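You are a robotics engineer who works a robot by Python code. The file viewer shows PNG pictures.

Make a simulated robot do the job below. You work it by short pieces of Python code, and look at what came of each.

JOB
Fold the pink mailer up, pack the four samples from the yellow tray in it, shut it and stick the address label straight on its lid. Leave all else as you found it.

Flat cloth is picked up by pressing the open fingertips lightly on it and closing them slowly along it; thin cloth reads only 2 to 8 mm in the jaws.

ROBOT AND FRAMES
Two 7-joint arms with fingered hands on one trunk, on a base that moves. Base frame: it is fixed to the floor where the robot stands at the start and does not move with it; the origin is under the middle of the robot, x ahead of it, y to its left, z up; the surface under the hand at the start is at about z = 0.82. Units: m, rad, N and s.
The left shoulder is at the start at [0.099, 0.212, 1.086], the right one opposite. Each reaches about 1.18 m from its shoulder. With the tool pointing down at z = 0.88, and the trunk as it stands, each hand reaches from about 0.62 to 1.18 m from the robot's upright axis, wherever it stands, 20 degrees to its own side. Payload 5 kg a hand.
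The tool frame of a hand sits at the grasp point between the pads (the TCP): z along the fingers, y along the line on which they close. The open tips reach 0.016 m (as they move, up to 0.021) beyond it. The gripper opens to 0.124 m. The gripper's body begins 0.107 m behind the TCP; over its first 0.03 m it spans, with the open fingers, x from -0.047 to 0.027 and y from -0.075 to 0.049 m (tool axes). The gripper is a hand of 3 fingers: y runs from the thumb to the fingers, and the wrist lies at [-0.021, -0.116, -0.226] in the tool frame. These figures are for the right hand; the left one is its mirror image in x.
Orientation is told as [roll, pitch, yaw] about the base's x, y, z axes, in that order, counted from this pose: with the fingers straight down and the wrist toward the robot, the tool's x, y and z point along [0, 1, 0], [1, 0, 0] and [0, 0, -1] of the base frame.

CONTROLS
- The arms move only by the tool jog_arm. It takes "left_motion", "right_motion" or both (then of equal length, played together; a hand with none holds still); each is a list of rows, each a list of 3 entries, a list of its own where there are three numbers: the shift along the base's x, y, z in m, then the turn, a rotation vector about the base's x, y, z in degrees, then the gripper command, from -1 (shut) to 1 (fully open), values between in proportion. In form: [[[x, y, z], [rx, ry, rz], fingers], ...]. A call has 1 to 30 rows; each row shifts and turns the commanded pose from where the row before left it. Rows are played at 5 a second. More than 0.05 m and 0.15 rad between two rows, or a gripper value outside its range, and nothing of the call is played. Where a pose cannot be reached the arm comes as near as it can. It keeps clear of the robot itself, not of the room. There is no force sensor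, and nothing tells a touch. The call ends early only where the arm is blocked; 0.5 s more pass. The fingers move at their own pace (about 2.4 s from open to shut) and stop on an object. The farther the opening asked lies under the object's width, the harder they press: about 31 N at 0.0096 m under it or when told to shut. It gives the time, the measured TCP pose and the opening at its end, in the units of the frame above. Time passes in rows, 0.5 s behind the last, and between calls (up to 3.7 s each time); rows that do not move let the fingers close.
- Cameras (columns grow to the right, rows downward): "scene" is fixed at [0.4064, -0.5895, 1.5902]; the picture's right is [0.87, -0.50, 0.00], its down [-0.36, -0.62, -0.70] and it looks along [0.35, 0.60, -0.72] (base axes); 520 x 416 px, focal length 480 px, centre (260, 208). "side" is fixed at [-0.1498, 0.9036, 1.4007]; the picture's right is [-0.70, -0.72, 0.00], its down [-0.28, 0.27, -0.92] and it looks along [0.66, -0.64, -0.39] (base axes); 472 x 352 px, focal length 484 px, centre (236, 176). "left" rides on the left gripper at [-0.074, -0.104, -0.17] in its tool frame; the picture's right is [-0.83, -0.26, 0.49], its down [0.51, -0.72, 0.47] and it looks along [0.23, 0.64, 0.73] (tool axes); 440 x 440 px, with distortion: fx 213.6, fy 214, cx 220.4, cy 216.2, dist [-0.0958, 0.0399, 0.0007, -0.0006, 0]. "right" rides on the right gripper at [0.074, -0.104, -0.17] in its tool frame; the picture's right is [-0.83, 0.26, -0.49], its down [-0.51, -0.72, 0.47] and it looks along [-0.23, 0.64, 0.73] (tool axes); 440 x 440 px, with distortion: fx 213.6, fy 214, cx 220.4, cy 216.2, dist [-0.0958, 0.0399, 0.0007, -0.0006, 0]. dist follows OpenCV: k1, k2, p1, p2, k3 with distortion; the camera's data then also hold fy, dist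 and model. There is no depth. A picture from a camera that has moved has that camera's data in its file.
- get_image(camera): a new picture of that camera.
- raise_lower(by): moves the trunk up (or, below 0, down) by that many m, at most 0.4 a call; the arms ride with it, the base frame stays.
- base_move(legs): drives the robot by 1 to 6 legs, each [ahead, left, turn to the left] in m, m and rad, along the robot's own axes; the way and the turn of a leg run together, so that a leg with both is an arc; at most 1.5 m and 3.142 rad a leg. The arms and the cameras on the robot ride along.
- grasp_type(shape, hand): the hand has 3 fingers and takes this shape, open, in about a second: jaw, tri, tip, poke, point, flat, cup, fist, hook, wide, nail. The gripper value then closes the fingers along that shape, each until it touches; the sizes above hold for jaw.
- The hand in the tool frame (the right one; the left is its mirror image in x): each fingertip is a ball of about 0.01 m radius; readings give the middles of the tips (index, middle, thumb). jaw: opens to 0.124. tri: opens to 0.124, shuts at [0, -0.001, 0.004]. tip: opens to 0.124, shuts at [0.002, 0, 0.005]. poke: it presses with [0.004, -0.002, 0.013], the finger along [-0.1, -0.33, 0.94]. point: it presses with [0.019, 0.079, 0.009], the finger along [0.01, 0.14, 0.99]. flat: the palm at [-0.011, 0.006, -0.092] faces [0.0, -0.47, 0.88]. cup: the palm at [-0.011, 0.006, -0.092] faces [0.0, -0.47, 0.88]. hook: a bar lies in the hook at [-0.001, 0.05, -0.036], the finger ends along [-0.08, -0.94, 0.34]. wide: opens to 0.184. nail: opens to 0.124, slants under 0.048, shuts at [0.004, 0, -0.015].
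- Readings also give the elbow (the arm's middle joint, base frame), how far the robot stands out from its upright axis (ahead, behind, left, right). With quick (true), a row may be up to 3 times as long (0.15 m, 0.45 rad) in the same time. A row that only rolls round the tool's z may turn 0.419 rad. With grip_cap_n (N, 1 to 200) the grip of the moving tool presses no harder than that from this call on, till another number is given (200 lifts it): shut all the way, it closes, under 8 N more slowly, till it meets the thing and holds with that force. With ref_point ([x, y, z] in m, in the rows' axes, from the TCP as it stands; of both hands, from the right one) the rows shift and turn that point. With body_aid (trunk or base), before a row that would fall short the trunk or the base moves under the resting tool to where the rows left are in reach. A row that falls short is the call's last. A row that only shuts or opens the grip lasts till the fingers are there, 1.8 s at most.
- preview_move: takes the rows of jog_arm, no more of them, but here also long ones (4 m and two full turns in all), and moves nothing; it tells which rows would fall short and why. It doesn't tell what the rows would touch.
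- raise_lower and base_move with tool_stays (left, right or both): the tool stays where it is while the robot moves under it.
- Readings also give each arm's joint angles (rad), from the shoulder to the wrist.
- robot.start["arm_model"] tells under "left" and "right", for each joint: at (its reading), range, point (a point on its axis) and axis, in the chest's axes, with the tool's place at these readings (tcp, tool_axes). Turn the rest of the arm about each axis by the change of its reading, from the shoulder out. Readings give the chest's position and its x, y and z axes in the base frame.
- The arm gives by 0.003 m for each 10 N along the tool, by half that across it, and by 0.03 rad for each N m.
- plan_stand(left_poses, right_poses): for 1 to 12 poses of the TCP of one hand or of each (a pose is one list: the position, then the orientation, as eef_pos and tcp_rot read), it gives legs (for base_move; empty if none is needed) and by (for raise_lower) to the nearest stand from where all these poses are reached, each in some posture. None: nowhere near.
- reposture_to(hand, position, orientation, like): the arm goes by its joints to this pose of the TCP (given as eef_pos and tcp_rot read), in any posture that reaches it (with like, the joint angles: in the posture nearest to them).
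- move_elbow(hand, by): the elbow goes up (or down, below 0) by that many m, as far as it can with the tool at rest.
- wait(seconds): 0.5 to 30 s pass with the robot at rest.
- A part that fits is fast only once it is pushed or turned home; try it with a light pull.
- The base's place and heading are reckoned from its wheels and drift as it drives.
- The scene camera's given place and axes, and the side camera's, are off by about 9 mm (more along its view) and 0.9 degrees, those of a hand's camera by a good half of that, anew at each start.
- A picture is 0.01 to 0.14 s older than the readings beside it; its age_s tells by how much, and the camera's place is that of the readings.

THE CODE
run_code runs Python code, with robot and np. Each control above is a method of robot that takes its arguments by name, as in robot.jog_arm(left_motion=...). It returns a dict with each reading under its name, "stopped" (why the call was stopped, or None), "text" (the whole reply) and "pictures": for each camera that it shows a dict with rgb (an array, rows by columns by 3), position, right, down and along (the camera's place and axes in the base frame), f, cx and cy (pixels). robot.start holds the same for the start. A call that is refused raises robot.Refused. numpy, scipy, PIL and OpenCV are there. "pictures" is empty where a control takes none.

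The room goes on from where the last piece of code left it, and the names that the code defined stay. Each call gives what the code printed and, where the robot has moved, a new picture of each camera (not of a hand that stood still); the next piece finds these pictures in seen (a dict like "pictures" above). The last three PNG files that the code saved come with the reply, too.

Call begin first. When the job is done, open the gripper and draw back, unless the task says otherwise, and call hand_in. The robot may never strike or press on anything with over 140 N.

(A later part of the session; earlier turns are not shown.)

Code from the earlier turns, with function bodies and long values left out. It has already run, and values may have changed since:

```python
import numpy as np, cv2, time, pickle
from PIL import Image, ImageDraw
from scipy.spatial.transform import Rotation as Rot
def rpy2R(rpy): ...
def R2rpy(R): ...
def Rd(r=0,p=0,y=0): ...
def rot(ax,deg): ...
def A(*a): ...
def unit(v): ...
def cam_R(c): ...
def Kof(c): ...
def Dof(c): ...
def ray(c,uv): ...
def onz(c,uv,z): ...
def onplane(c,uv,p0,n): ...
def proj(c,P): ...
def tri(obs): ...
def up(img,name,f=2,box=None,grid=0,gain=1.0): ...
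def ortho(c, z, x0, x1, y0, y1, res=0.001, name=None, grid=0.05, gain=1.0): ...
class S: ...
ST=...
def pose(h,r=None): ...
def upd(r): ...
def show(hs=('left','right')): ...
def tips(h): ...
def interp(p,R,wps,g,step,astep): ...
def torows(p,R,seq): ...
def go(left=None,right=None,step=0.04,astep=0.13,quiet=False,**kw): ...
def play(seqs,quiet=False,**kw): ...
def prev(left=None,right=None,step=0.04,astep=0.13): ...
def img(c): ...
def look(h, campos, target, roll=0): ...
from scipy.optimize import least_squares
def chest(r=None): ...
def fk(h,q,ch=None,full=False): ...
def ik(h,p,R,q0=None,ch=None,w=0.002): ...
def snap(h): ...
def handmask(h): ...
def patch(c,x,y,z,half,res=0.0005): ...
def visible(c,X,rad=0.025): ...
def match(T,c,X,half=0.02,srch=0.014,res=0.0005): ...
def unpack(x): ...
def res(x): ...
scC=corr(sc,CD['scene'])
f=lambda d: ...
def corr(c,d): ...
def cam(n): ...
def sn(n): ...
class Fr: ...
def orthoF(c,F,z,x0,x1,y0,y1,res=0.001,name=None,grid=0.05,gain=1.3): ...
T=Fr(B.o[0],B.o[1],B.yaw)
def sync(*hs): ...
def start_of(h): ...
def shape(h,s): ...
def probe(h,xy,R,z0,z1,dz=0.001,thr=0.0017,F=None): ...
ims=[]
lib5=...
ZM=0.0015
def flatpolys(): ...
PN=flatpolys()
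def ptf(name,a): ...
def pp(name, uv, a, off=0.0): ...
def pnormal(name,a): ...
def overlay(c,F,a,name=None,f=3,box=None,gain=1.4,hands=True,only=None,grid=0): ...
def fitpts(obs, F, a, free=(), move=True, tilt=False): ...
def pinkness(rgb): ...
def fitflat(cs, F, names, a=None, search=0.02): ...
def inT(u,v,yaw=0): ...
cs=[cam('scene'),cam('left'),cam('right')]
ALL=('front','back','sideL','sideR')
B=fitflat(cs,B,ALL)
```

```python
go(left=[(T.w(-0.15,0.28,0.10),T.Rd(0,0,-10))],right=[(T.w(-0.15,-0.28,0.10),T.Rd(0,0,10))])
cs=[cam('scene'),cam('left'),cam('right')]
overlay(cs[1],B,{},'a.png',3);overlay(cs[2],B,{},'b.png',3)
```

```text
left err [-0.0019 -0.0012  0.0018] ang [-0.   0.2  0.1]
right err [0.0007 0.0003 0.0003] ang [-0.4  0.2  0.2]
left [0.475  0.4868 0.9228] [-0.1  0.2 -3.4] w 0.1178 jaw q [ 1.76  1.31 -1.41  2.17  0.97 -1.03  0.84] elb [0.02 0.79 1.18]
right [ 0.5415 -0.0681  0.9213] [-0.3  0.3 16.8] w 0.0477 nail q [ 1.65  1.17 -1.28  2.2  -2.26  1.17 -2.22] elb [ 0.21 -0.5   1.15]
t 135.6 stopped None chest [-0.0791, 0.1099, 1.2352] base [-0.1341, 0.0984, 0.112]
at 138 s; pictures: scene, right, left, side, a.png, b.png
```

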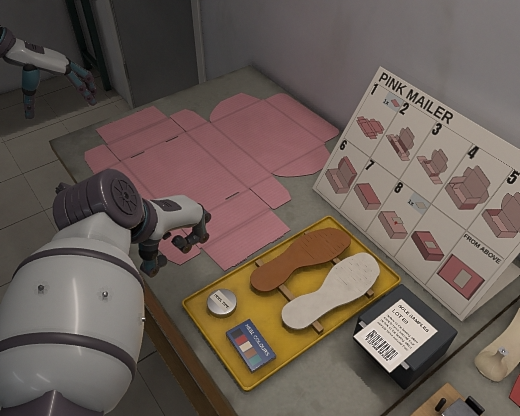

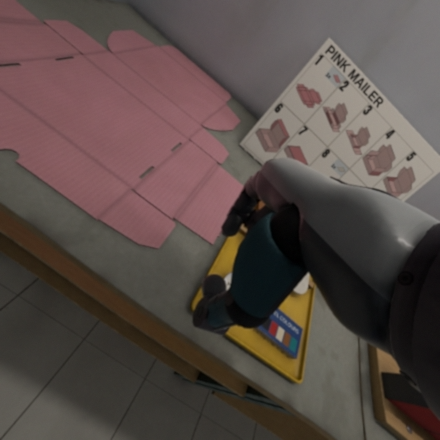

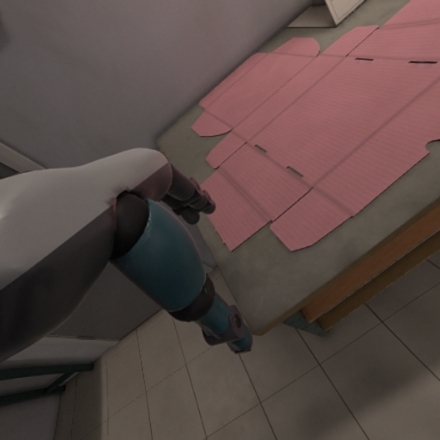

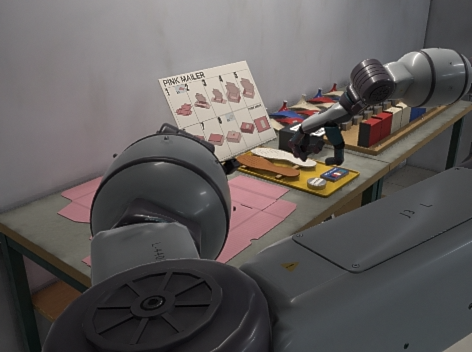

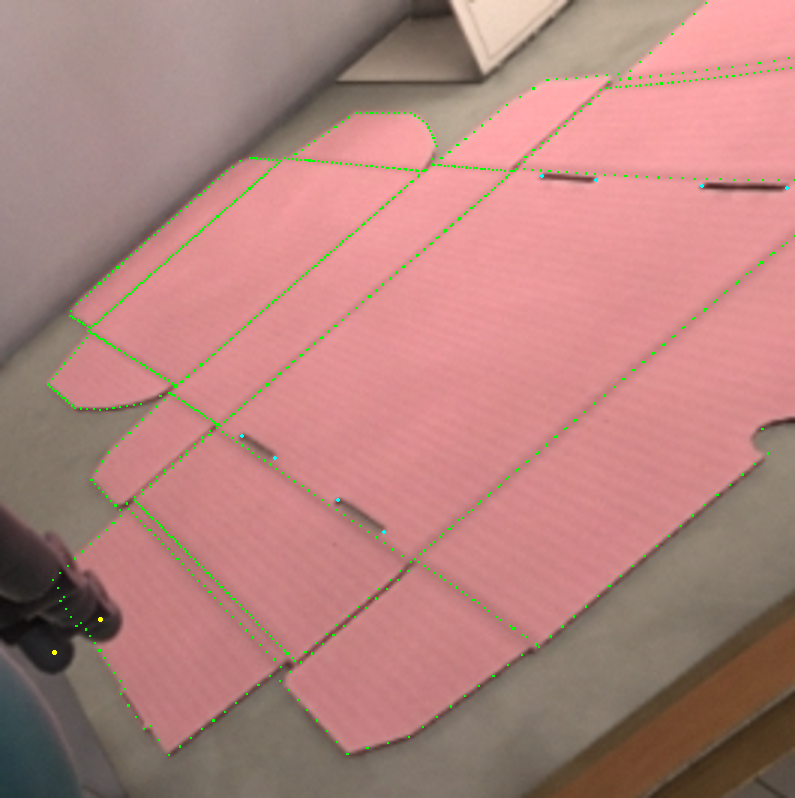

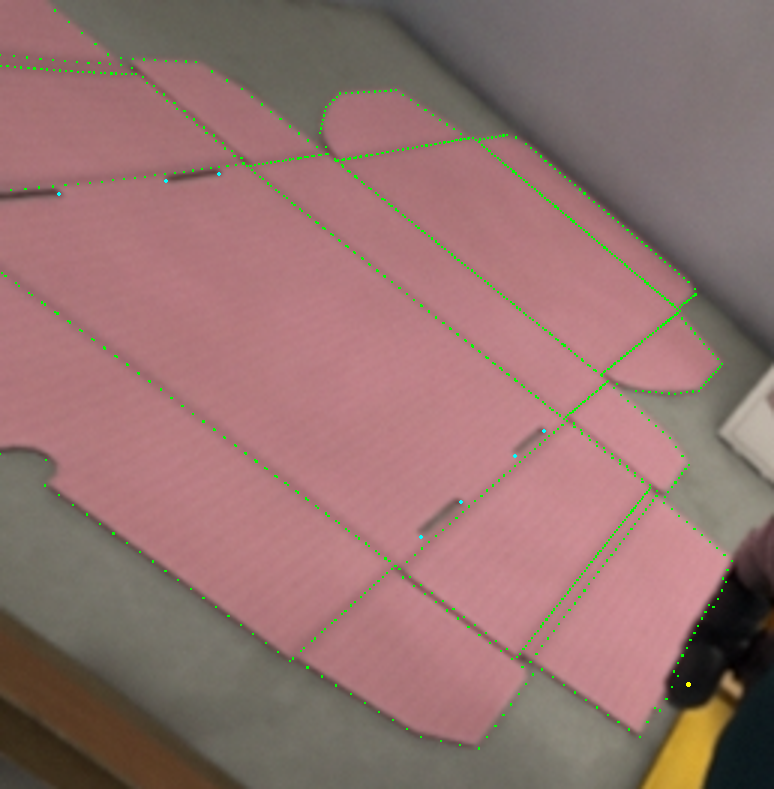

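```python
lib6=r'''
def tipoff(h,k=0): return np.array(ST.r[h+'_fingertips'][k])
def at(h,P,R,g=None,k=0,off=None):
    o=tipoff(h,k) if off is None else np.array(off)
    return (np.array(P)-R@o,R,g)
def st(F=None):
    F=F or T
    for h in ('left','right'):
        print(h,ST.r[h+'_shape'],'tips',(F.l(tips(h))*1000).round(1).tolist(),'dev',((pose(h)[0]-ST.cmd[h][0])@F.R*1000).round(1))
'''
open('lib6.py','w').write(lib6); exec(lib6)
shape('left','poke'); shape('right','poke')
go(left=[(None,None,-1)],right=[(None,None,-1)],quiet=True)
print(ST.r['left_fingertips'],ST.r['right_fingertips'])
RL=T.Rd(0,0,-10); RR=T.Rd(0,0,10)
go(left=[at('left',B.w(0.108,0.255,0.06),RL)],right=[at('right',B.w(0.108,-0.255,0.08),RR)],quiet=True)
go(left=[at('left',B.w(0.108,0.255,0.0095),RL)],right=[at('right',B.w(0.108,-0.255,0.0095),RR)],step=0.012,quiet=True)
st(B)
```

```text
[[-0.0039, 0.0022, 0.0033], [0.013, -0.0042, -0.0563], [-0.0087, -0.0048, -0.0497]] [[0.006, 0.0014, 0.0038], [-0.0122, -0.004, -0.0572], [0.0078, -0.0039, -0.0504]]
left poke tips [[105.8, 254.6, 11.4], [105.2, 272.9, 71.2], [100.0, 251.8, 64.6]] dev [-0.3 -0.1  2.1]
right poke tips [[110.7, -254.6, 10.0], [107.2, -270.6, 71.0], [104.5, -250.8, 64.2]] dev [2.7 0.4 0.5]
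at 148 s; pictures: scene, right, left, side
```

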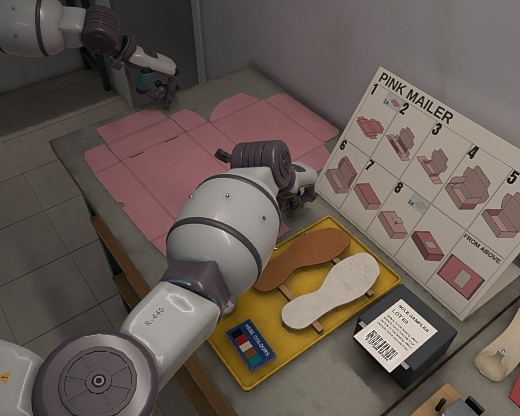

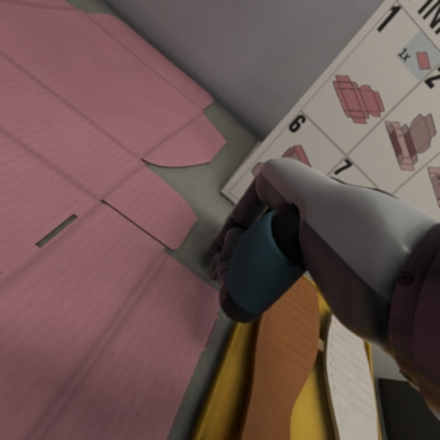

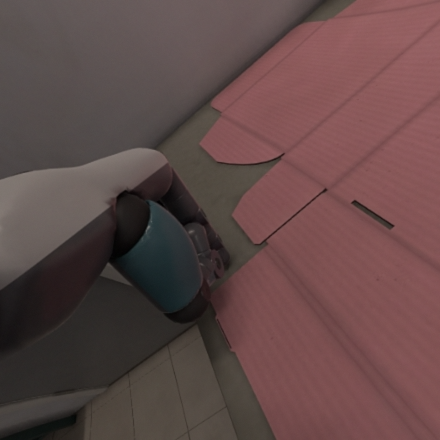

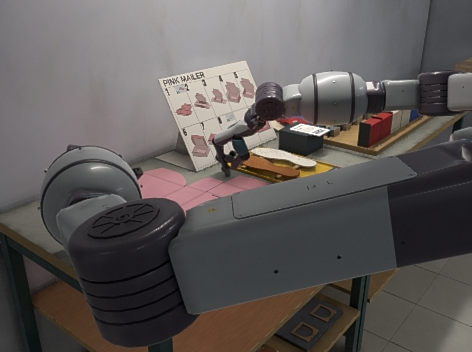

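```python
go(left=[at('left',B.w(0.108,0.255,0.008),RL)],right=[at('right',B.w(0.106,-0.255,0.009),RR)],step=0.012,quiet=True)
go(left=[at('left',T.w(0.05,0.258,0.008),RL)],right=[at('right',T.w(0.048,-0.250,0.009),RR)],step=0.006,quiet=True); st()
go(left=[at('left',T.w(-0.006,0.262,0.008),RL)],right=[at('right',T.w(-0.008,-0.246,0.009),RR)],step=0.006,quiet=True); st()
cs=[cam('scene'),cam('left'),cam('right')]
B=fitflat(cs,inT(-0.10,0.008),ALL)
```

```text
left poke tips [[45.8, 258.4, 11.1], [49.0, 276.2, 69.6], [44.6, 254.9, 63.0]] dev [-0.8 -0.5  0.9]
right poke tips [[51.1, -249.5, 10.0], [48.9, -266.1, 71.3], [45.5, -246.4, 64.5]] dev [3.1 0.9 1.5]
left poke tips [[-1.3, 261.2, 9.4], [-1.8, 279.6, 69.5], [-5.5, 258.9, 62.7]] dev [ 1.4 -0.3  3.1]
right poke tips [[-6.0, -244.8, 9.6], [-7.8, -262.6, 71.3], [-12.1, -242.7, 64.2]] dev [ 2.4 -0.   1. ]
Fr(0.5698,0.2244,5.76,0.8210) in T [-87.7   7.5] -0.79 n 28 med 0.08
at 155 s; pictures: scene, right, left, side
```

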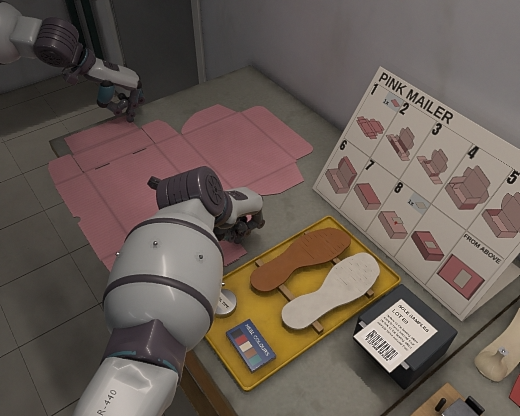

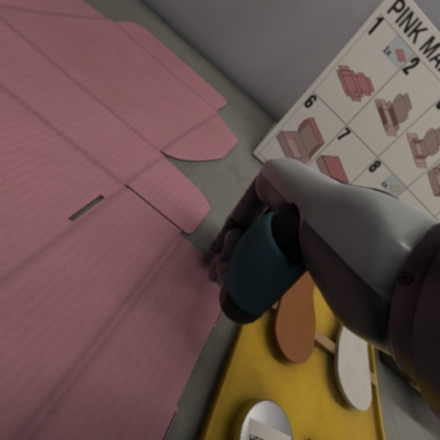

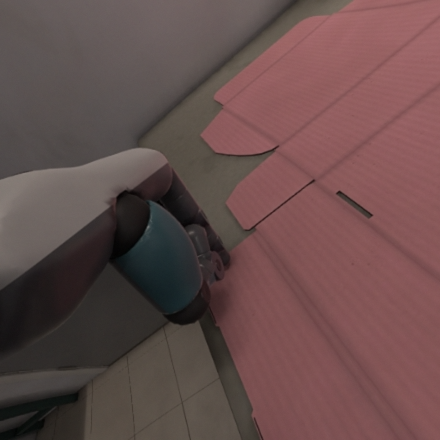

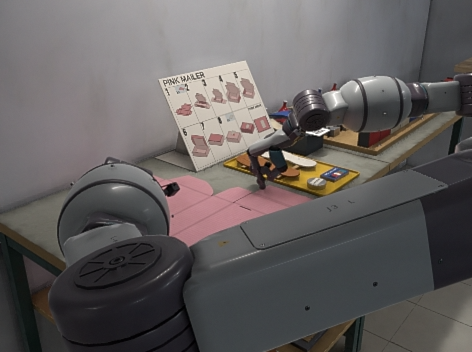

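```python
st(B)
u,v=proj(cs[0],tips('left')[0])[0].astype(int); a=overlay(cs[0],B,{},None,8,(u-30,v-40,u+30,v+20))
u,v=proj(cs[0],tips('right')[0])[0].astype(int); b=overlay(cs[0],B,{},None,8,(u-30,v-40,u+30,v+20))
c=overlay(cs[1],B,{},None,6,(190,220,270,300),gain=2); d=overlay(cs[2],B,{},None,6,(170,220,250,300),gain=2)
Image.fromarray(np.vstack([np.hstack([a,b]),np.hstack([c,d])])).save('a.png')
```

```text
left poke tips [[82.9, 254.8, 9.4], [82.1, 273.3, 69.5], [78.8, 252.5, 62.7]] dev [ 1.4 -0.3  3.1]
right poke tips [[85.2, -251.1, 9.6], [83.7, -269.0, 71.3], [79.1, -249.1, 64.2]] dev [2.4 0.  1. ]
at 155 s; pictures: a.png
```

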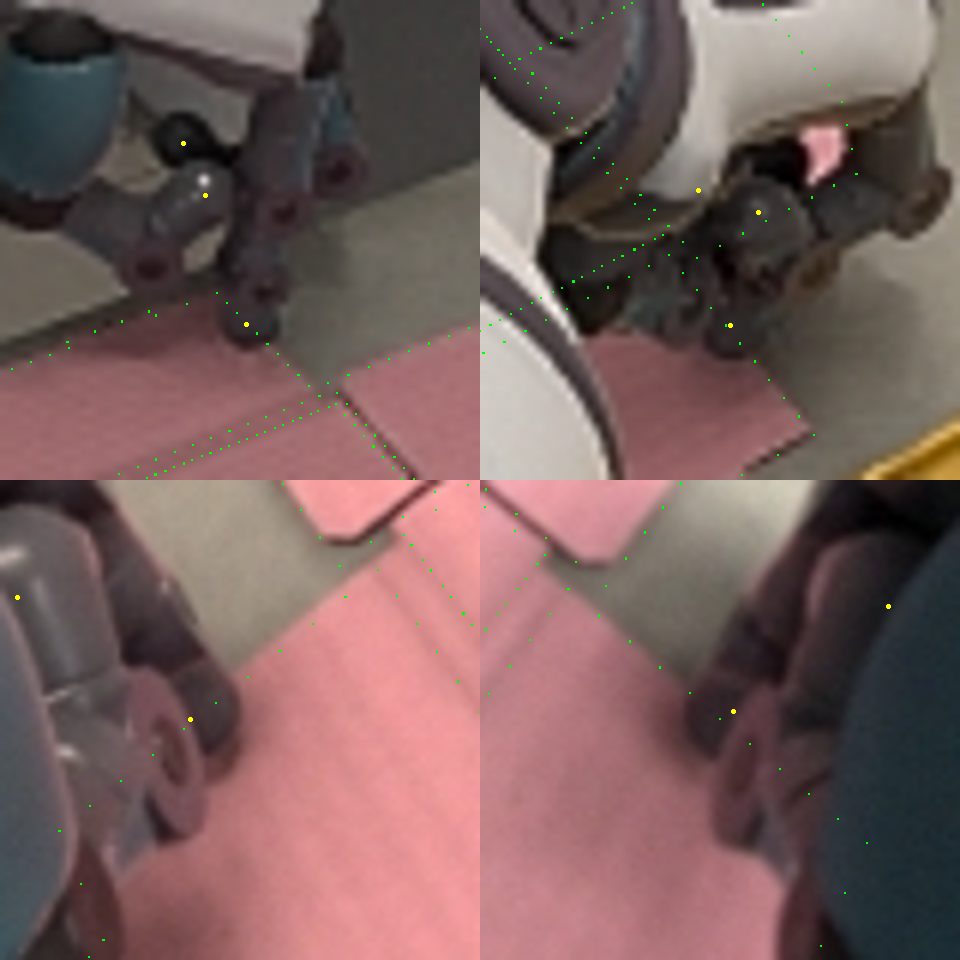

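```python
go(left=[at('left',T.w(0.0,0.262,0.03),RL),at('left',T.w(-0.02,0.2,0.12),RL)],right=[at('right',T.w(0.0,-0.246,0.03),RR),at('right',T.w(-0.1,-0.22,0.15),RR)],step=0.03,quiet=True)
sync()
shape('left','jaw'); shape('right','flat')
go(left=[(None,None,-0.2)],right=[(None,None,1)],quiet=True); go(left=[(None,None,-0.2)],quiet=True)
print(ST.r['left_fingertips'],ST.r['right_fingertips'],ST.r['left_width'])
def chk(h,w,q0=None):
    q,e=ik(h,w[0],w[1],q0); pts=fk(h,q,full=True)[2]; print(h,'e %.4f'%e,q.round(2),'elbow',T.l(pts[3]).round(2),'wrist',T.l(pts[5]).round(2)); return q
for yaw in (-30,-50,-70,-90): chk('left',(B.w(0,0.04,0.015),B.Rd(0,0,yaw)))
for yaw in (0,15,30):
    for P_ in ((-0.19,-0.04,-0.035),(-0.065,-0.04,0.05)): chk('right',at('right',B.w(P_),B.Rd(0,-5,yaw),k=1))
```

```text
[[-0.0086, 0.035, 0.0042], [0.0146, 0.0343, 0.0056], [0.0012, -0.0353, 0.0036]] [[0.0163, 0.1155, -0.026], [-0.0155, 0.131, -0.0238], [0.0518, 0.0685, -0.0576]] 0.0488
left e 0.0000 [ 1.7   0.83 -1.49  1.94  0.87 -0.97  0.73] elbow [-0.4   0.51  0.29] wrist [-0.18  0.13  0.24]
left e 0.0000 [ 1.72  0.84 -1.49  1.86  1.18 -0.84  0.2 ] elbow [-0.4   0.51  0.29] wrist [-0.14  0.15  0.24]
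left e 0.0000 [ 1.63  0.8  -1.34  1.75  1.49 -0.93 -0.38] elbow [-0.4   0.5   0.26] wrist [-0.11  0.16  0.24]
left e 0.0000 [ 1.56  0.72 -1.2   1.63  1.67 -1.15 -0.84] elbow [-0.38  0.47  0.23] wrist [-0.06  0.16  0.24]
right e 0.0001 [ 1.82  0.32 -2.21  2.44 -2.83  1.83 -0.85] elbow [-0.29 -0.37  0.27] wrist [-0.54 -0.03  0.14]
right e 0.0000 [ 1.5   0.57 -1.53  2.37 -2.83  1.8  -1.53] elbow [-0.37 -0.47  0.18] wrist [-0.42 -0.03  0.23]
right e 0.0192 [ 2.16  0.15 -2.54  2.48 -2.83  1.51 -0.67] elbow [-0.25 -0.3   0.42] wrist [-0.52 -0.08  0.15]
right e 0.0000 [ 1.45  0.75 -1.45  2.42 -2.81  1.52 -1.81] elbow [-0.42 -0.54  0.19] wrist [-0.41 -0.1   0.23]
right e 0.0312 [ 0.26  0.48 -0.43  2.48 -2.83  1.31 -2.97] elbow [-0.8  -0.45 -0.02] wrist [-0.48 -0.19  0.14]
right e 0.0000 [ 1.46  0.91 -1.42  2.41 -2.68  1.2  -2.09] elbow [-0.46 -0.6   0.23] wrist [-0.38 -0.17  0.23]
at 162 s; pictures: scene, right, left, side
```

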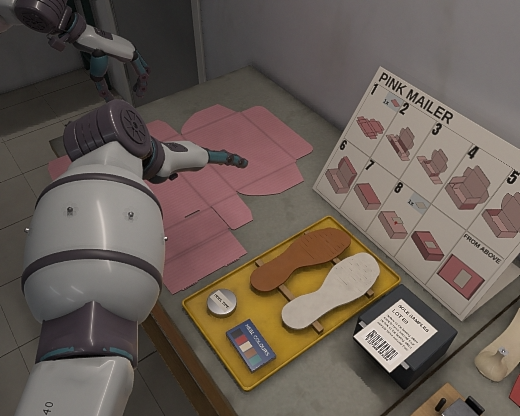

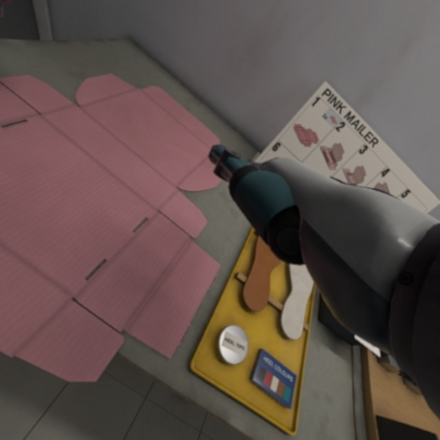

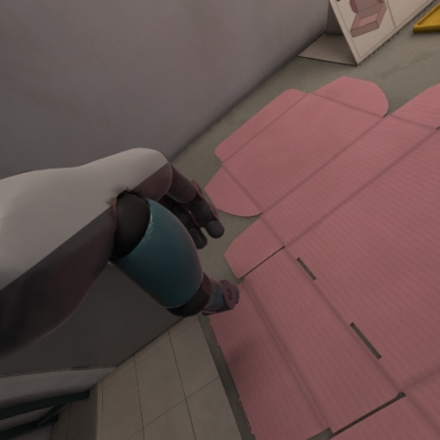

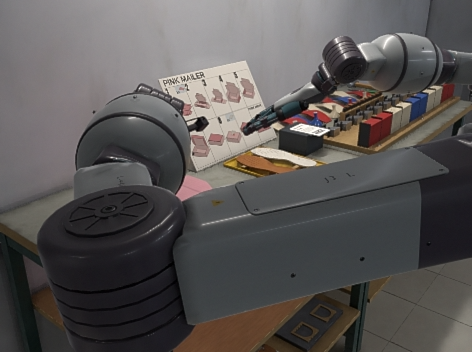

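```python
cs=[cam('scene'),cam('left'),cam('right')]
B0=fitflat(cs[1:],B,ALL); B0s=fitflat(cs[:1],B,ALL)
r=upd(robot.base_move(legs=[[-0.10,0.07,0]])); sync(); show()
go(left=[(T.w(-0.17,0.22,0.14),T.Rd(0,5,-10))],right=[(T.w(-0.2,-0.25,0.14),T.Rd(0,5,10))],quiet=True)
cs=[cam('scene'),cam('left'),cam('right')]
B1=fitflat(cs[1:],B,ALL); fitflat(cs[1:2],B,ALL); fitflat(cs[2:],B,ALL); B1s=fitflat(cs[:1],B,ALL)
```

```text
Fr(0.5687,0.2234,5.88,0.8210) in T [-89.    6.7] -0.68 n 25 med 0.07
Fr(0.5697,0.2239,5.91,0.8210) in T [-88.    7.1] -0.65 n 11 med 0.05
left [0.5072 0.4862 0.9481] [-0.1  0.1 -3.4] w 0.0487 jaw q [ 1.83  0.99 -1.4   1.87  1.01 -1.11  0.8 ] elb [0.05 0.79 1.17]
right [0.4772 0.0497 0.9757] [-0.2 -0.1 16.9] w 0.0001 flat q [ 1.76  1.   -1.26  2.1  -2.19  1.28 -2.22] elb [ 0.17 -0.39  1.15]
t 163.4 stopped None chest [-0.1855, 0.1691, 1.2372] base [-0.2405, 0.1598, 0.112]
Fr(0.5675,0.2241,5.83,0.8210) in T [-90.1   7.5] -0.72 n 32 med 0.03
Fr(0.5677,0.2244,5.85,0.8210) in T [-89.9   7.7] -0.71 n 15 med 0.04
Fr(0.5673,0.2239,5.83,0.8210) in T [-90.3   7.3] -0.72 n 17 med 0.13
Fr(0.5693,0.2239,5.88,0.8210) in T [-88.4   7.1] -0.67 n 18 med 0.1
at 165 s; pictures: scene, right, left, side
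```

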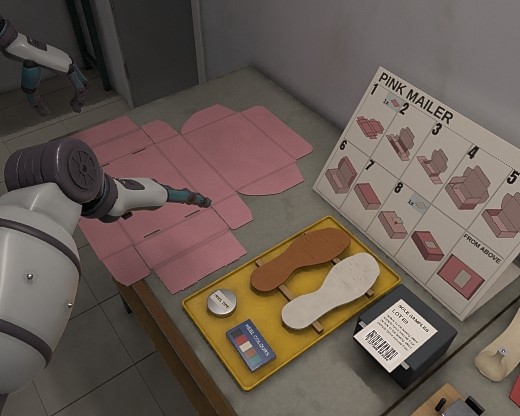

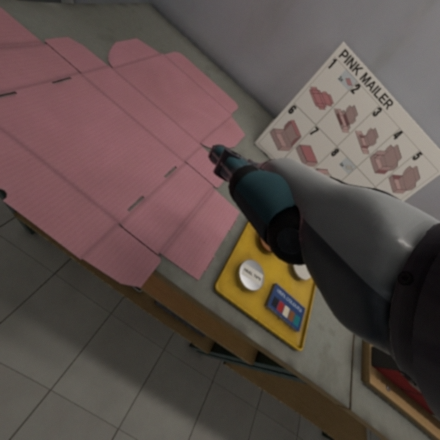

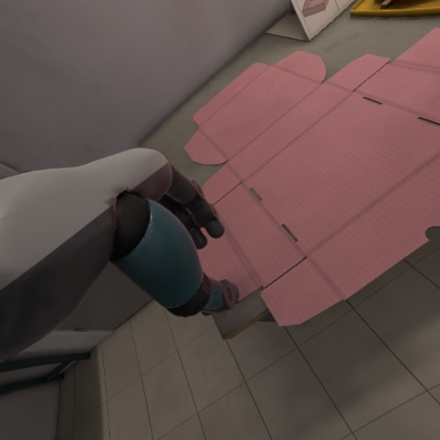

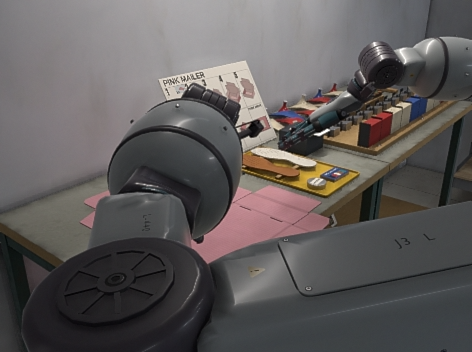

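```python
B=B1
RL=B.Rd(0,-1,-70); RR=B.Rd(0,-5,0)
go(left=[(B.w(0.015,0.05,0.06),RL)],right=[at('right',B.w(-0.20,-0.06,0.06),RR,k=1)],quiet=True)
go(left=[(B.w(0.015,0.05,0.025),RL),(B.w(0.015,0.05,0.011),RL)],right=[at('right',B.w(-0.195,-0.06,-0.033),RR,k=1),at('right',B.w(-0.148,-0.06,-0.033),RR,k=1)],step=0.012,quiet=True)
st(B); show()
```

```text
STOPPED None ['right hand out of reach, approached as far as the arm can: row 9 (row 9: joint 4 at its end (1 is at the shoulder); short by 0.038 m and 0.035 rad)']
left jaw tips [[20.3, 12.9, 14.0], [41.9, 21.4, 12.7], [3.9, 82.3, 14.8]] dev [ 1.4 -1.2  6.8]
right flat tips [[-162.3, -29.6, -32.9], [-147.1, -60.8, -32.4], [-211.9, 7.7, -4.5]] dev [ 1.  -0.2  0.4]
left [0.5789 0.2743 0.8388] [  0.4  -0.7 -64.2] w 0.0503 jaw q [ 1.73  0.55 -1.39  1.38  1.61 -0.93 -0.54] elb [0.18 0.65 1.09]
right [0.298  0.1523 0.7534] [-0.3 -5.   5.5] w 0.0001 flat q [ 2.08  0.57 -2.33  2.32 -2.82  1.38 -0.98] elb [ 0.29 -0.23  1.21]
t 170.9 stopped None chest [-0.189, 0.1703, 1.2359] base [-0.2406, 0.1599, 0.112]
at 171 s; pictures: scene, right, left, side
```

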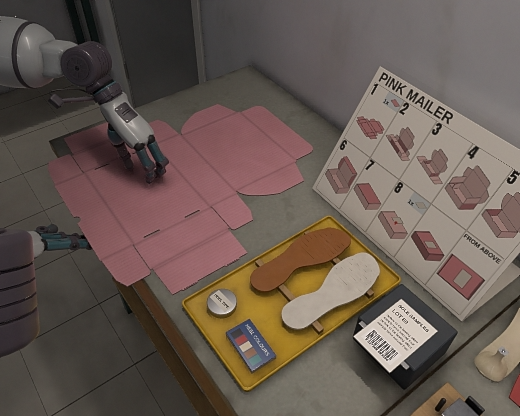

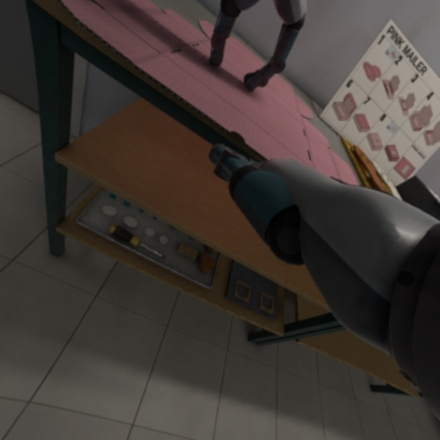

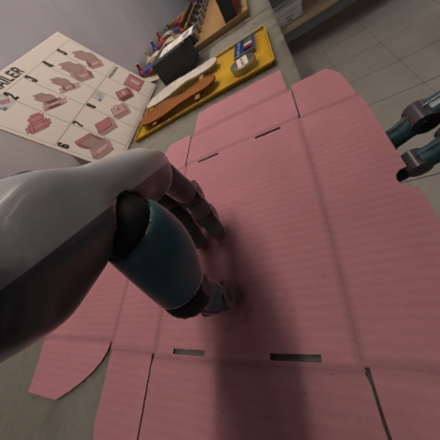

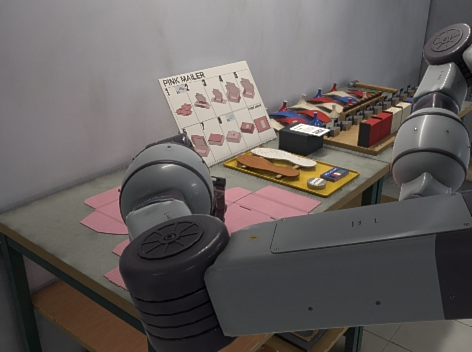

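```python
def arcF(th,r=0.055,v=-0.06,o=0.0105):
    t=np.radians(th); return B.w(-0.0915-r*np.cos(t)-o*np.sin(t),v,0.0015+r*np.sin(t)-o*np.cos(t))
go(right=[at('right',arcF(t),RR,k=1) for t in range(0,91,6)],step=0.008,quiet=True); st(B)
c1=cam('left'); overlay(c1,B,{'front':90},'a.png',2,(0,0,440,440))
go(right=[at('right',B.w(-0.18,-0.06,0.06),RR,k=1)],step=0.008,quiet=True); st(B)
c2=cam('left'); overlay(c2,B,{'front':60},'b.png',2,(0,0,440,440))
```

```text
left jaw tips [[19.5, 13.7, 15.5], [41.1, 22.2, 14.3], [2.9, 85.3, 14.3]] dev [ 0.6 -0.5  8.4]
right flat tips [[-117.2, -30.9, 55.2], [-103.8, -61.6, 52.9], [-166.3, 6.1, 83.7]] dev [-0.1 -0.7 -0.3]
left jaw tips [[19.2, 13.9, 14.7], [40.7, 22.5, 13.4], [3.0, 83.5, 14.2]] dev [ 0.2 -0.2  7.6]
right flat tips [[-192.7, -29.2, 63.9], [-176.9, -59.1, 65.3], [-242.4, 7.4, 92.1]] dev [1.  0.4 1.5]
at 178 s; pictures: scene, right, side, a.png, b.png
```

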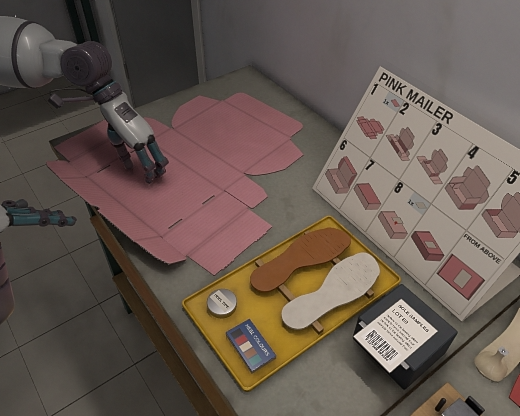

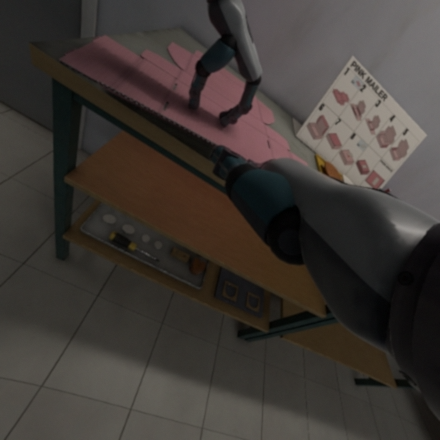

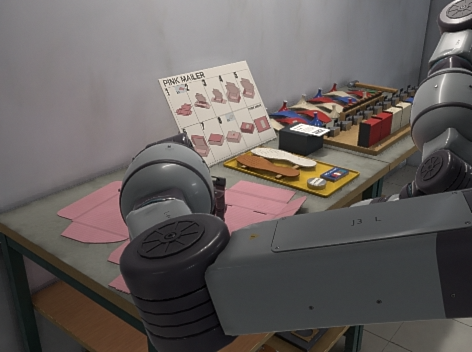

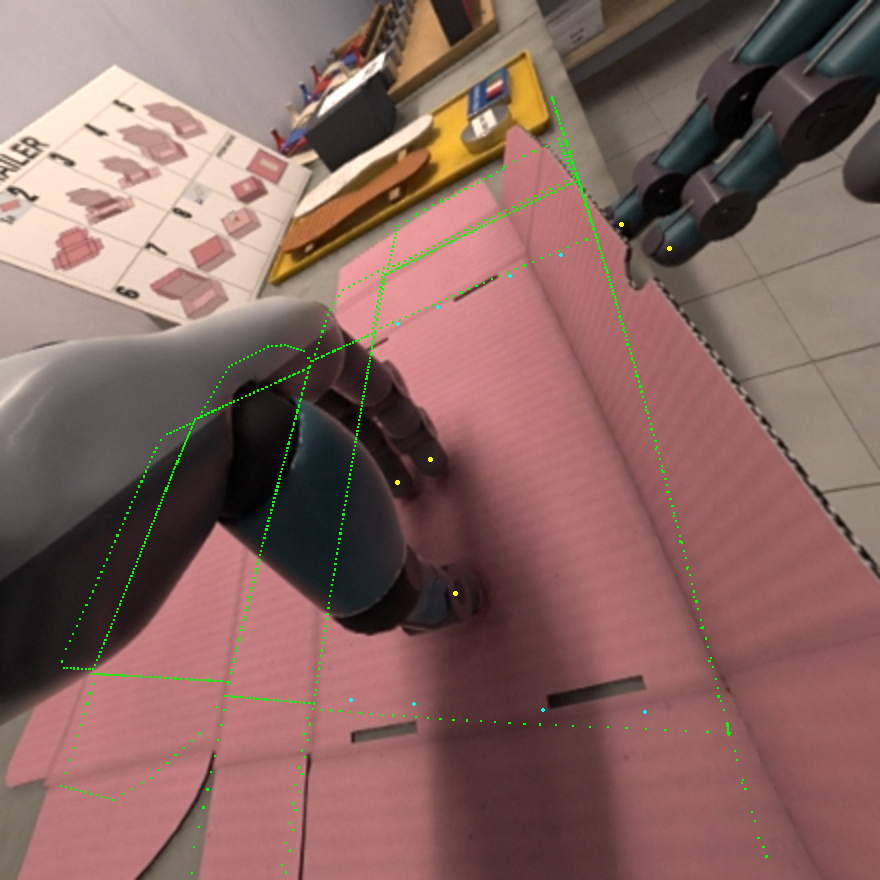

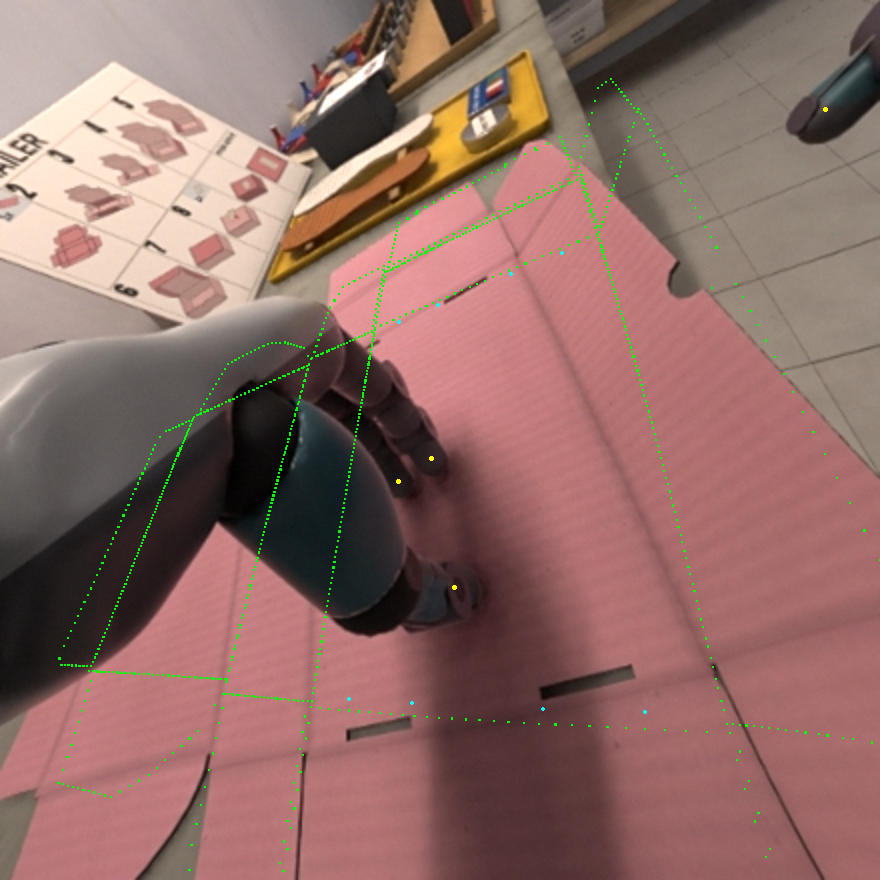

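```python
s2=lambda x,y,f=2:(x/f-.5,y/f-.5)
o1=[(c1,'base',(-67,129.5),s2(644,682)),(c1,'base',(-30,129.5),s2(548,702)),(c1,'base',(30,129.5),s2(416,727)),(c1,'base',(67,129.5),s2(352,738)),(c1,'base',(-67,-129.5),s2(496,277)),(c1,'base',(-30,-129.5),s2(455,299)),(c1,'front',(-164.5,10),s2(656,281))]
fitpts(o1,B,{'front':50},['front'])
o2=[(c2,'base',(-67,129.5),s2(633,671)),(c2,'base',(-30,129.5),s2(540,694)),(c2,'base',(30,129.5),s2(411,722)),(c2,'base',(67,129.5),s2(347,735)),(c2,'base',(-67,-129.5),s2(487,280)),(c2,'base',(-30,-129.5),s2(445,302)),(c2,'front',(-164.5,10),s2(708,290)),(c2,'front',(-164.5,-10),s2(678,261))]
B,a=fitpts(o2,B,{'front':50},['front'])
cs=[cam('scene'),cam('left'),cam('right')]
overlay(cs[0],B,a,'a.png',4)
```

```text
Fr(0.5884,0.2317,16.34,0.8210) in T [-68.5  12.7] 9.79 {'front': np.float64(58.5)} res [-0.5  0.6 -0.6  0.5  0.6  0.  -0.4  0.   1.1  0.  -0.4  1.4 -0.1 -2.6]
Fr(0.5943,0.2310,17.87,0.8210) in T [-62.7  11.3] 11.31 {'front': np.float64(31.0)} res [-0.   0.1 -0.4  0.   0.4  0.1 -0.3  0.2  0.  -1.  -0.5  0.5 -1.3 -1.2  1.7  0.6]
at 178 s; pictures: a.png
```

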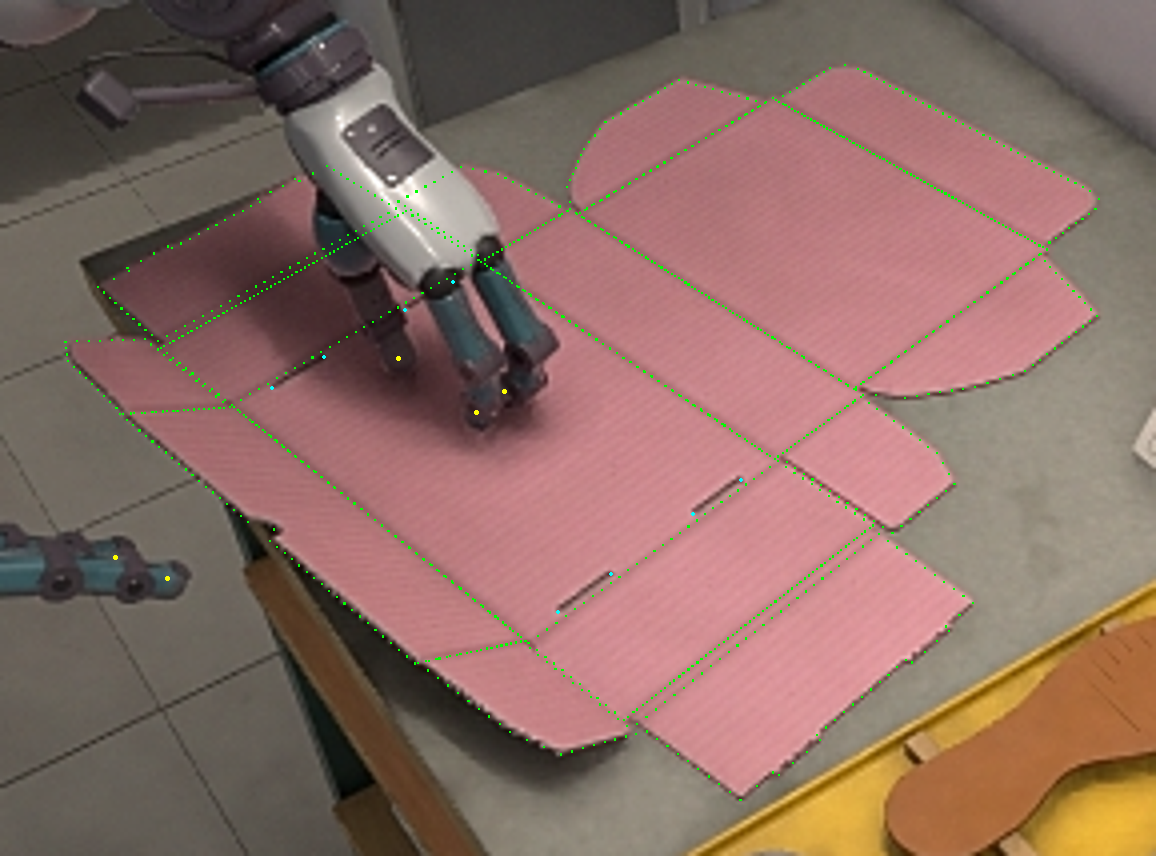

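```python
p0=ST.cmd['left'][0].copy()
for dz in (0.002,0.004,0.006,0.008,0.011,0.015):
    go(left=[(p0+A(0,0,dz),None)],quiet=True); print(dz,(T.l(pose('left')[0])*1000).round(1),(T.l(tips('left'))[:,2]*1000).round(1),((pose('left')[0]-ST.cmd['left'][0])*1000).round(1),np.degrees(Rot.from_matrix(pose('left')[1]@ST.cmd['left'][1].T).as_rotvec()).round(2),ST.r['left_width'])
```

```text
0.002 [-74.3  57.4  18.6] [14.7 13.4 14.2] [0.2 0.1 5.6] [ 0.51  0.06 -0.  ] 0.0493
0.004 [-74.4  57.1  18.8] [15.  13.6 14.3] [ 0.1 -0.2  3.8] [ 0.41  0.01 -0.  ] 0.0493
0.006 [-74.2  57.6  19.1] [15.4 14.1 14.7] [0.3 0.3 2.1] [ 0.12 -0.07 -0.  ] 0.0487
0.008 [-74.1  57.1  20. ] [16.5 15.2 16.1] [ 0.4 -0.2  1. ] [-0.13 -0.19 -0.  ] 0.0496
0.011 [-74.   57.3  21.9] [18.4 17.1 17.9] [ 0.5  0.  -0.1] [-0.13 -0.32 -0.06] 0.0496
0.015 [-73.5  57.1  27.6] [24.1 22.8 23.6] [ 1.  -0.1  1.6] [-0.13 -0.32  0.  ] 0.0496
at 181 s; pictures: scene, left, side
```

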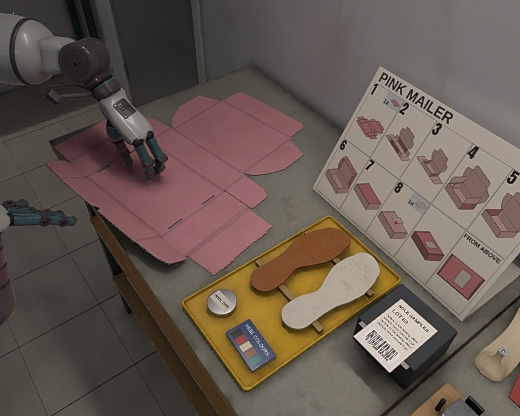

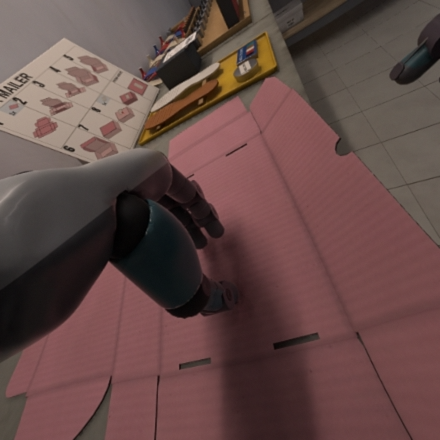

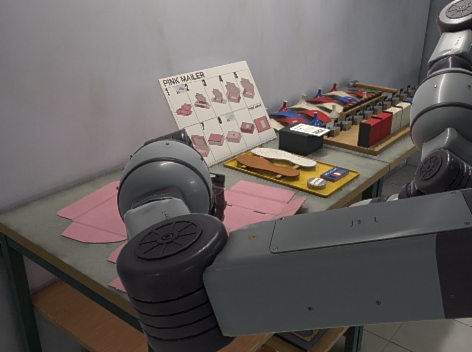

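```python
RL=B.Rd(0,-1,-80); RR=B.Rd(0,-10,-15)
go(left=[(B.w(0.015,0.0,0.035),RL)],right=[at('right',B.w(-0.19,-0.018,0.05),RR,k=1)],quiet=True)
go(left=[(B.w(0.015,0.0,0.012),RL)],right=[at('right',B.w(-0.175,-0.018,0.019),RR,k=1),at('right',B.w(-0.152,-0.018,0.019),RR,k=1)],step=0.012,quiet=True)
st(B)
w=[at('right',arcF(t,0.056,-0.018,0.012)+B.R@A(0.004*(t-40)/80,0,0),RR,k=1) for t in (45,62,80,98,112,122)]
w+= [w[-1],at('right',arcF(105,0.06,-0.018,0.02),RR,k=1),at('right',B.w(-0.13,-0.018,0.07),RR,k=1),at('right',B.w(-0.17,-0.018,0.08),RR,k=1)]
go(right=w,step=0.05,quiet=True); st(B)
cs=[cam('scene'),cam('left'),cam('right')]
B=fitflat(cs,B,('back','sideL','sideR'),search=0.03)
overlay(cs[0],B,{'front':90},'a.png',4,grid=20); overlay(cs[1],B,{'front':90},'b.png',2,(0,0,440,440))
```

```text
left jaw tips [[11.7, -36.1, 15.3], [34.5, -31.4, 13.8], [7.7, 33.9, 15.2]] dev [-0.9 -0.1  7. ]
right flat tips [[-159.5, 13.9, 17.0], [-152.1, -19.0, 19.9], [-200.3, 62.8, 40.5]] dev [ 0.1 -1.   0.4]
left jaw tips [[13.2, -35.7, 13.6], [36.0, -31.0, 12.2], [6.7, 35.5, 12.9]] dev [0.6 0.3 5.4]
right flat tips [[-176.7, 16.7, 80.9], [-169.5, -17.1, 81.7], [-217.7, 64.7, 102.4]] dev [0.8 1.  1.1]
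Fr(0.6112,0.2374,21.74,0.8210) in T [-45.2  15.7] 15.18 n 22 med 0.97
at 186 s; pictures: scene, right, left, side, a.png, b.png
```

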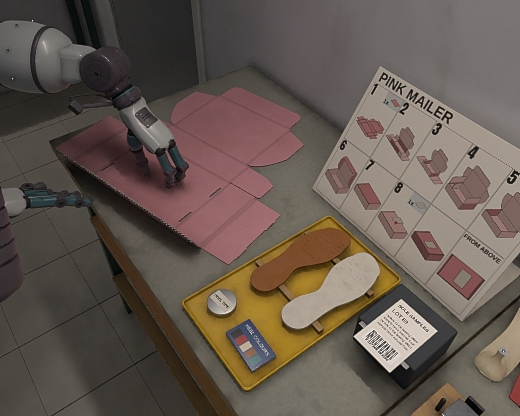

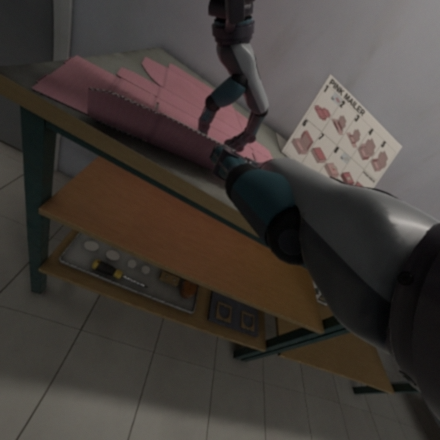

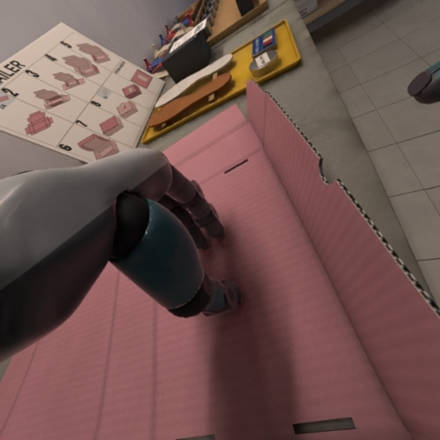

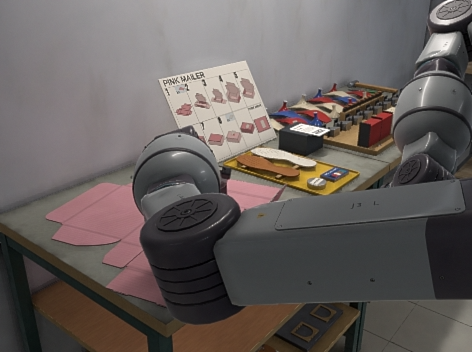

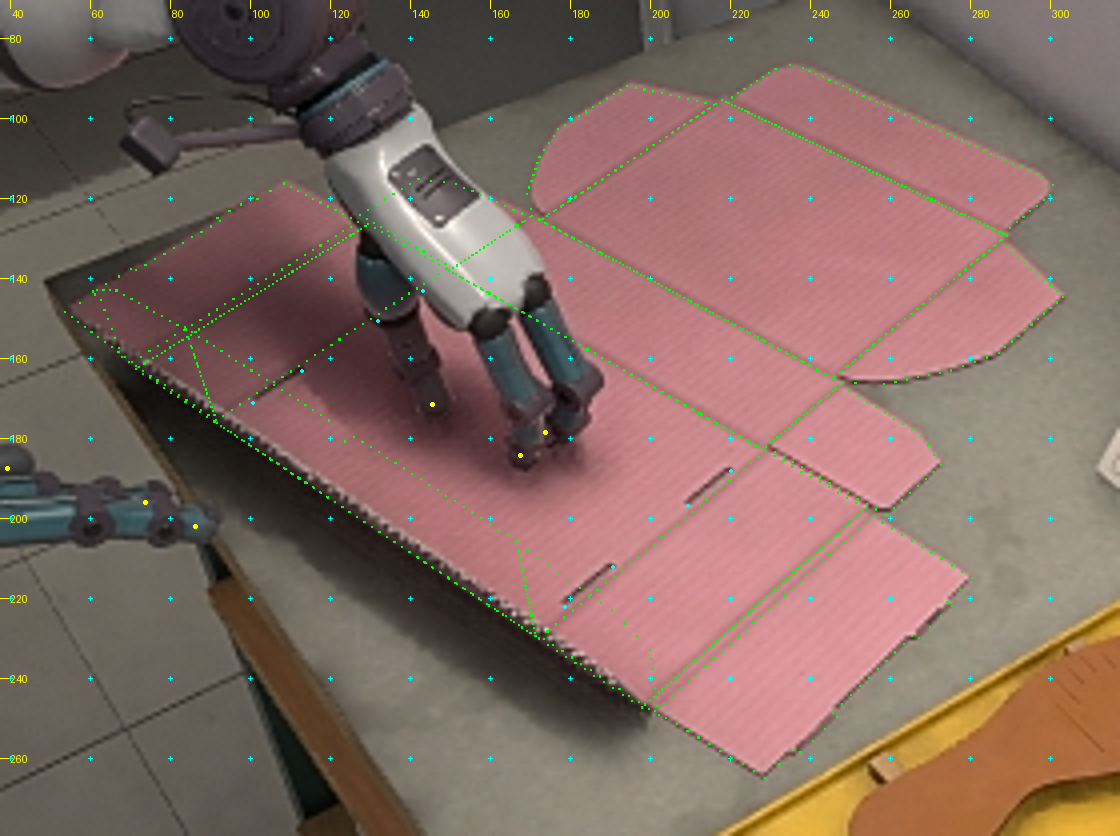

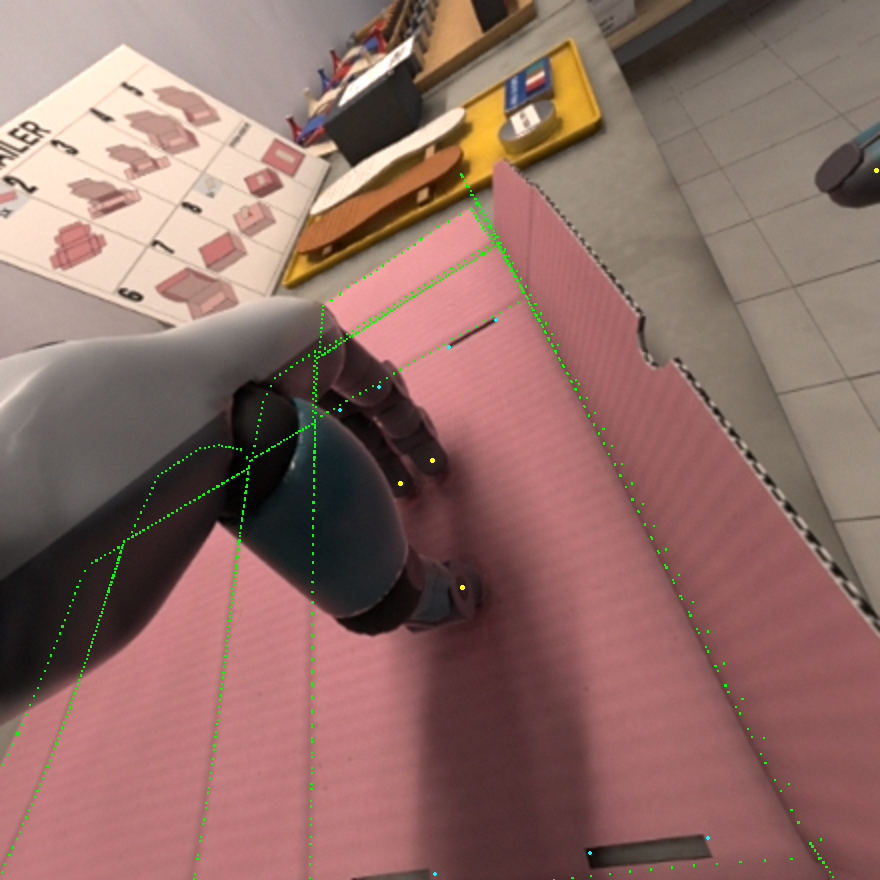

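```python
o=[(cs[1],'front',(-164.5,10),s2(677,360)),(cs[1],'front',(-164.5,-10),s2(641,315)),(cs[1],'front',(-146,-221),s2(497,160)),(cs[0],'front',(-146,221),(53.5,148.5))]
_,a=fitpts(o,B,{'front':70},['front'],move=False)
RL=B.Rd(0,-1,-85); RR=B.Rd(0,-10,-18)
go(left=[(ST.cmd['left'][0]+A(0,0,0.02),None),(B.w(0.03,0.0,0.035),RL)],right=[at('right',B.w(-0.15,-0.022,0.058),RR,k=1)],quiet=True)
go(left=[(B.w(0.03,0.0,0.007),RL)],right=[at('right',B.w(-0.132,-0.022,0.054),RR,k=1)],step=0.012,quiet=True)
st(B)
w=[at('right',arcF(t,0.060,-0.022,0.011)+B.R@A(du,0,0),RR,k=1) for t,du in ((90,0.002),(110,0.007),(120,0.012))]
go(right=w,step=0.05,quiet=True); st(B)
c1=cam('left')
go(right=[at('right',B.w(-0.09,-0.022,0.068),RR,k=1),at('right',B.w(-0.135,-0.022,0.075),RR,k=1)],step=0.05,quiet=True)
cs=[cam('scene'),cam('left'),cam('right')]
B=fitflat(cs,B,('back','sideL','sideR'),search=0.03)
overlay(c1,B,{'front':120},'a.png',2,(0,0,440,440)); overlay(cs[0],B,{'front':90},'b.png',4,grid=20)
```

```text
Fr(0.6112,0.2374,21.74,0.8210) in T [-45.2  15.7] 15.18 {'front': np.float64(65.1)} res [-1.6 -4.   1.7  0.1 -1.8  2.4  0.6  1.2]
left jaw tips [[24.3, -37.2, 13.8], [47.3, -34.4, 12.4], [26.3, 34.6, 14.1]] dev [-0.3 -1.5 10.7]
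right flat tips [[-135.9, 11.1, 55.1], [-130.7, -23.0, 56.0], [-174.2, 61.4, 76.5]] dev [ 1.7 -0.7  1.5]
left jaw tips [[23.9, -36.2, 13.6], [47.1, -34.0, 12.7], [26.1, 34.6, 13.7]] dev [-0.6 -1.1 11. ]
right flat tips [[-64.9, 12.6, 61.9], [-60.2, -22.6, 60.9], [-103.1, 63.1, 82.9]] dev [0.2 1.3 2.4]
Fr(0.6118,0.2379,21.54,0.8210) in T [-44.6  16.2] 14.99 n 17 med 0.53
at 190 s; pictures: scene, right, left, side, a.png, b.png
```

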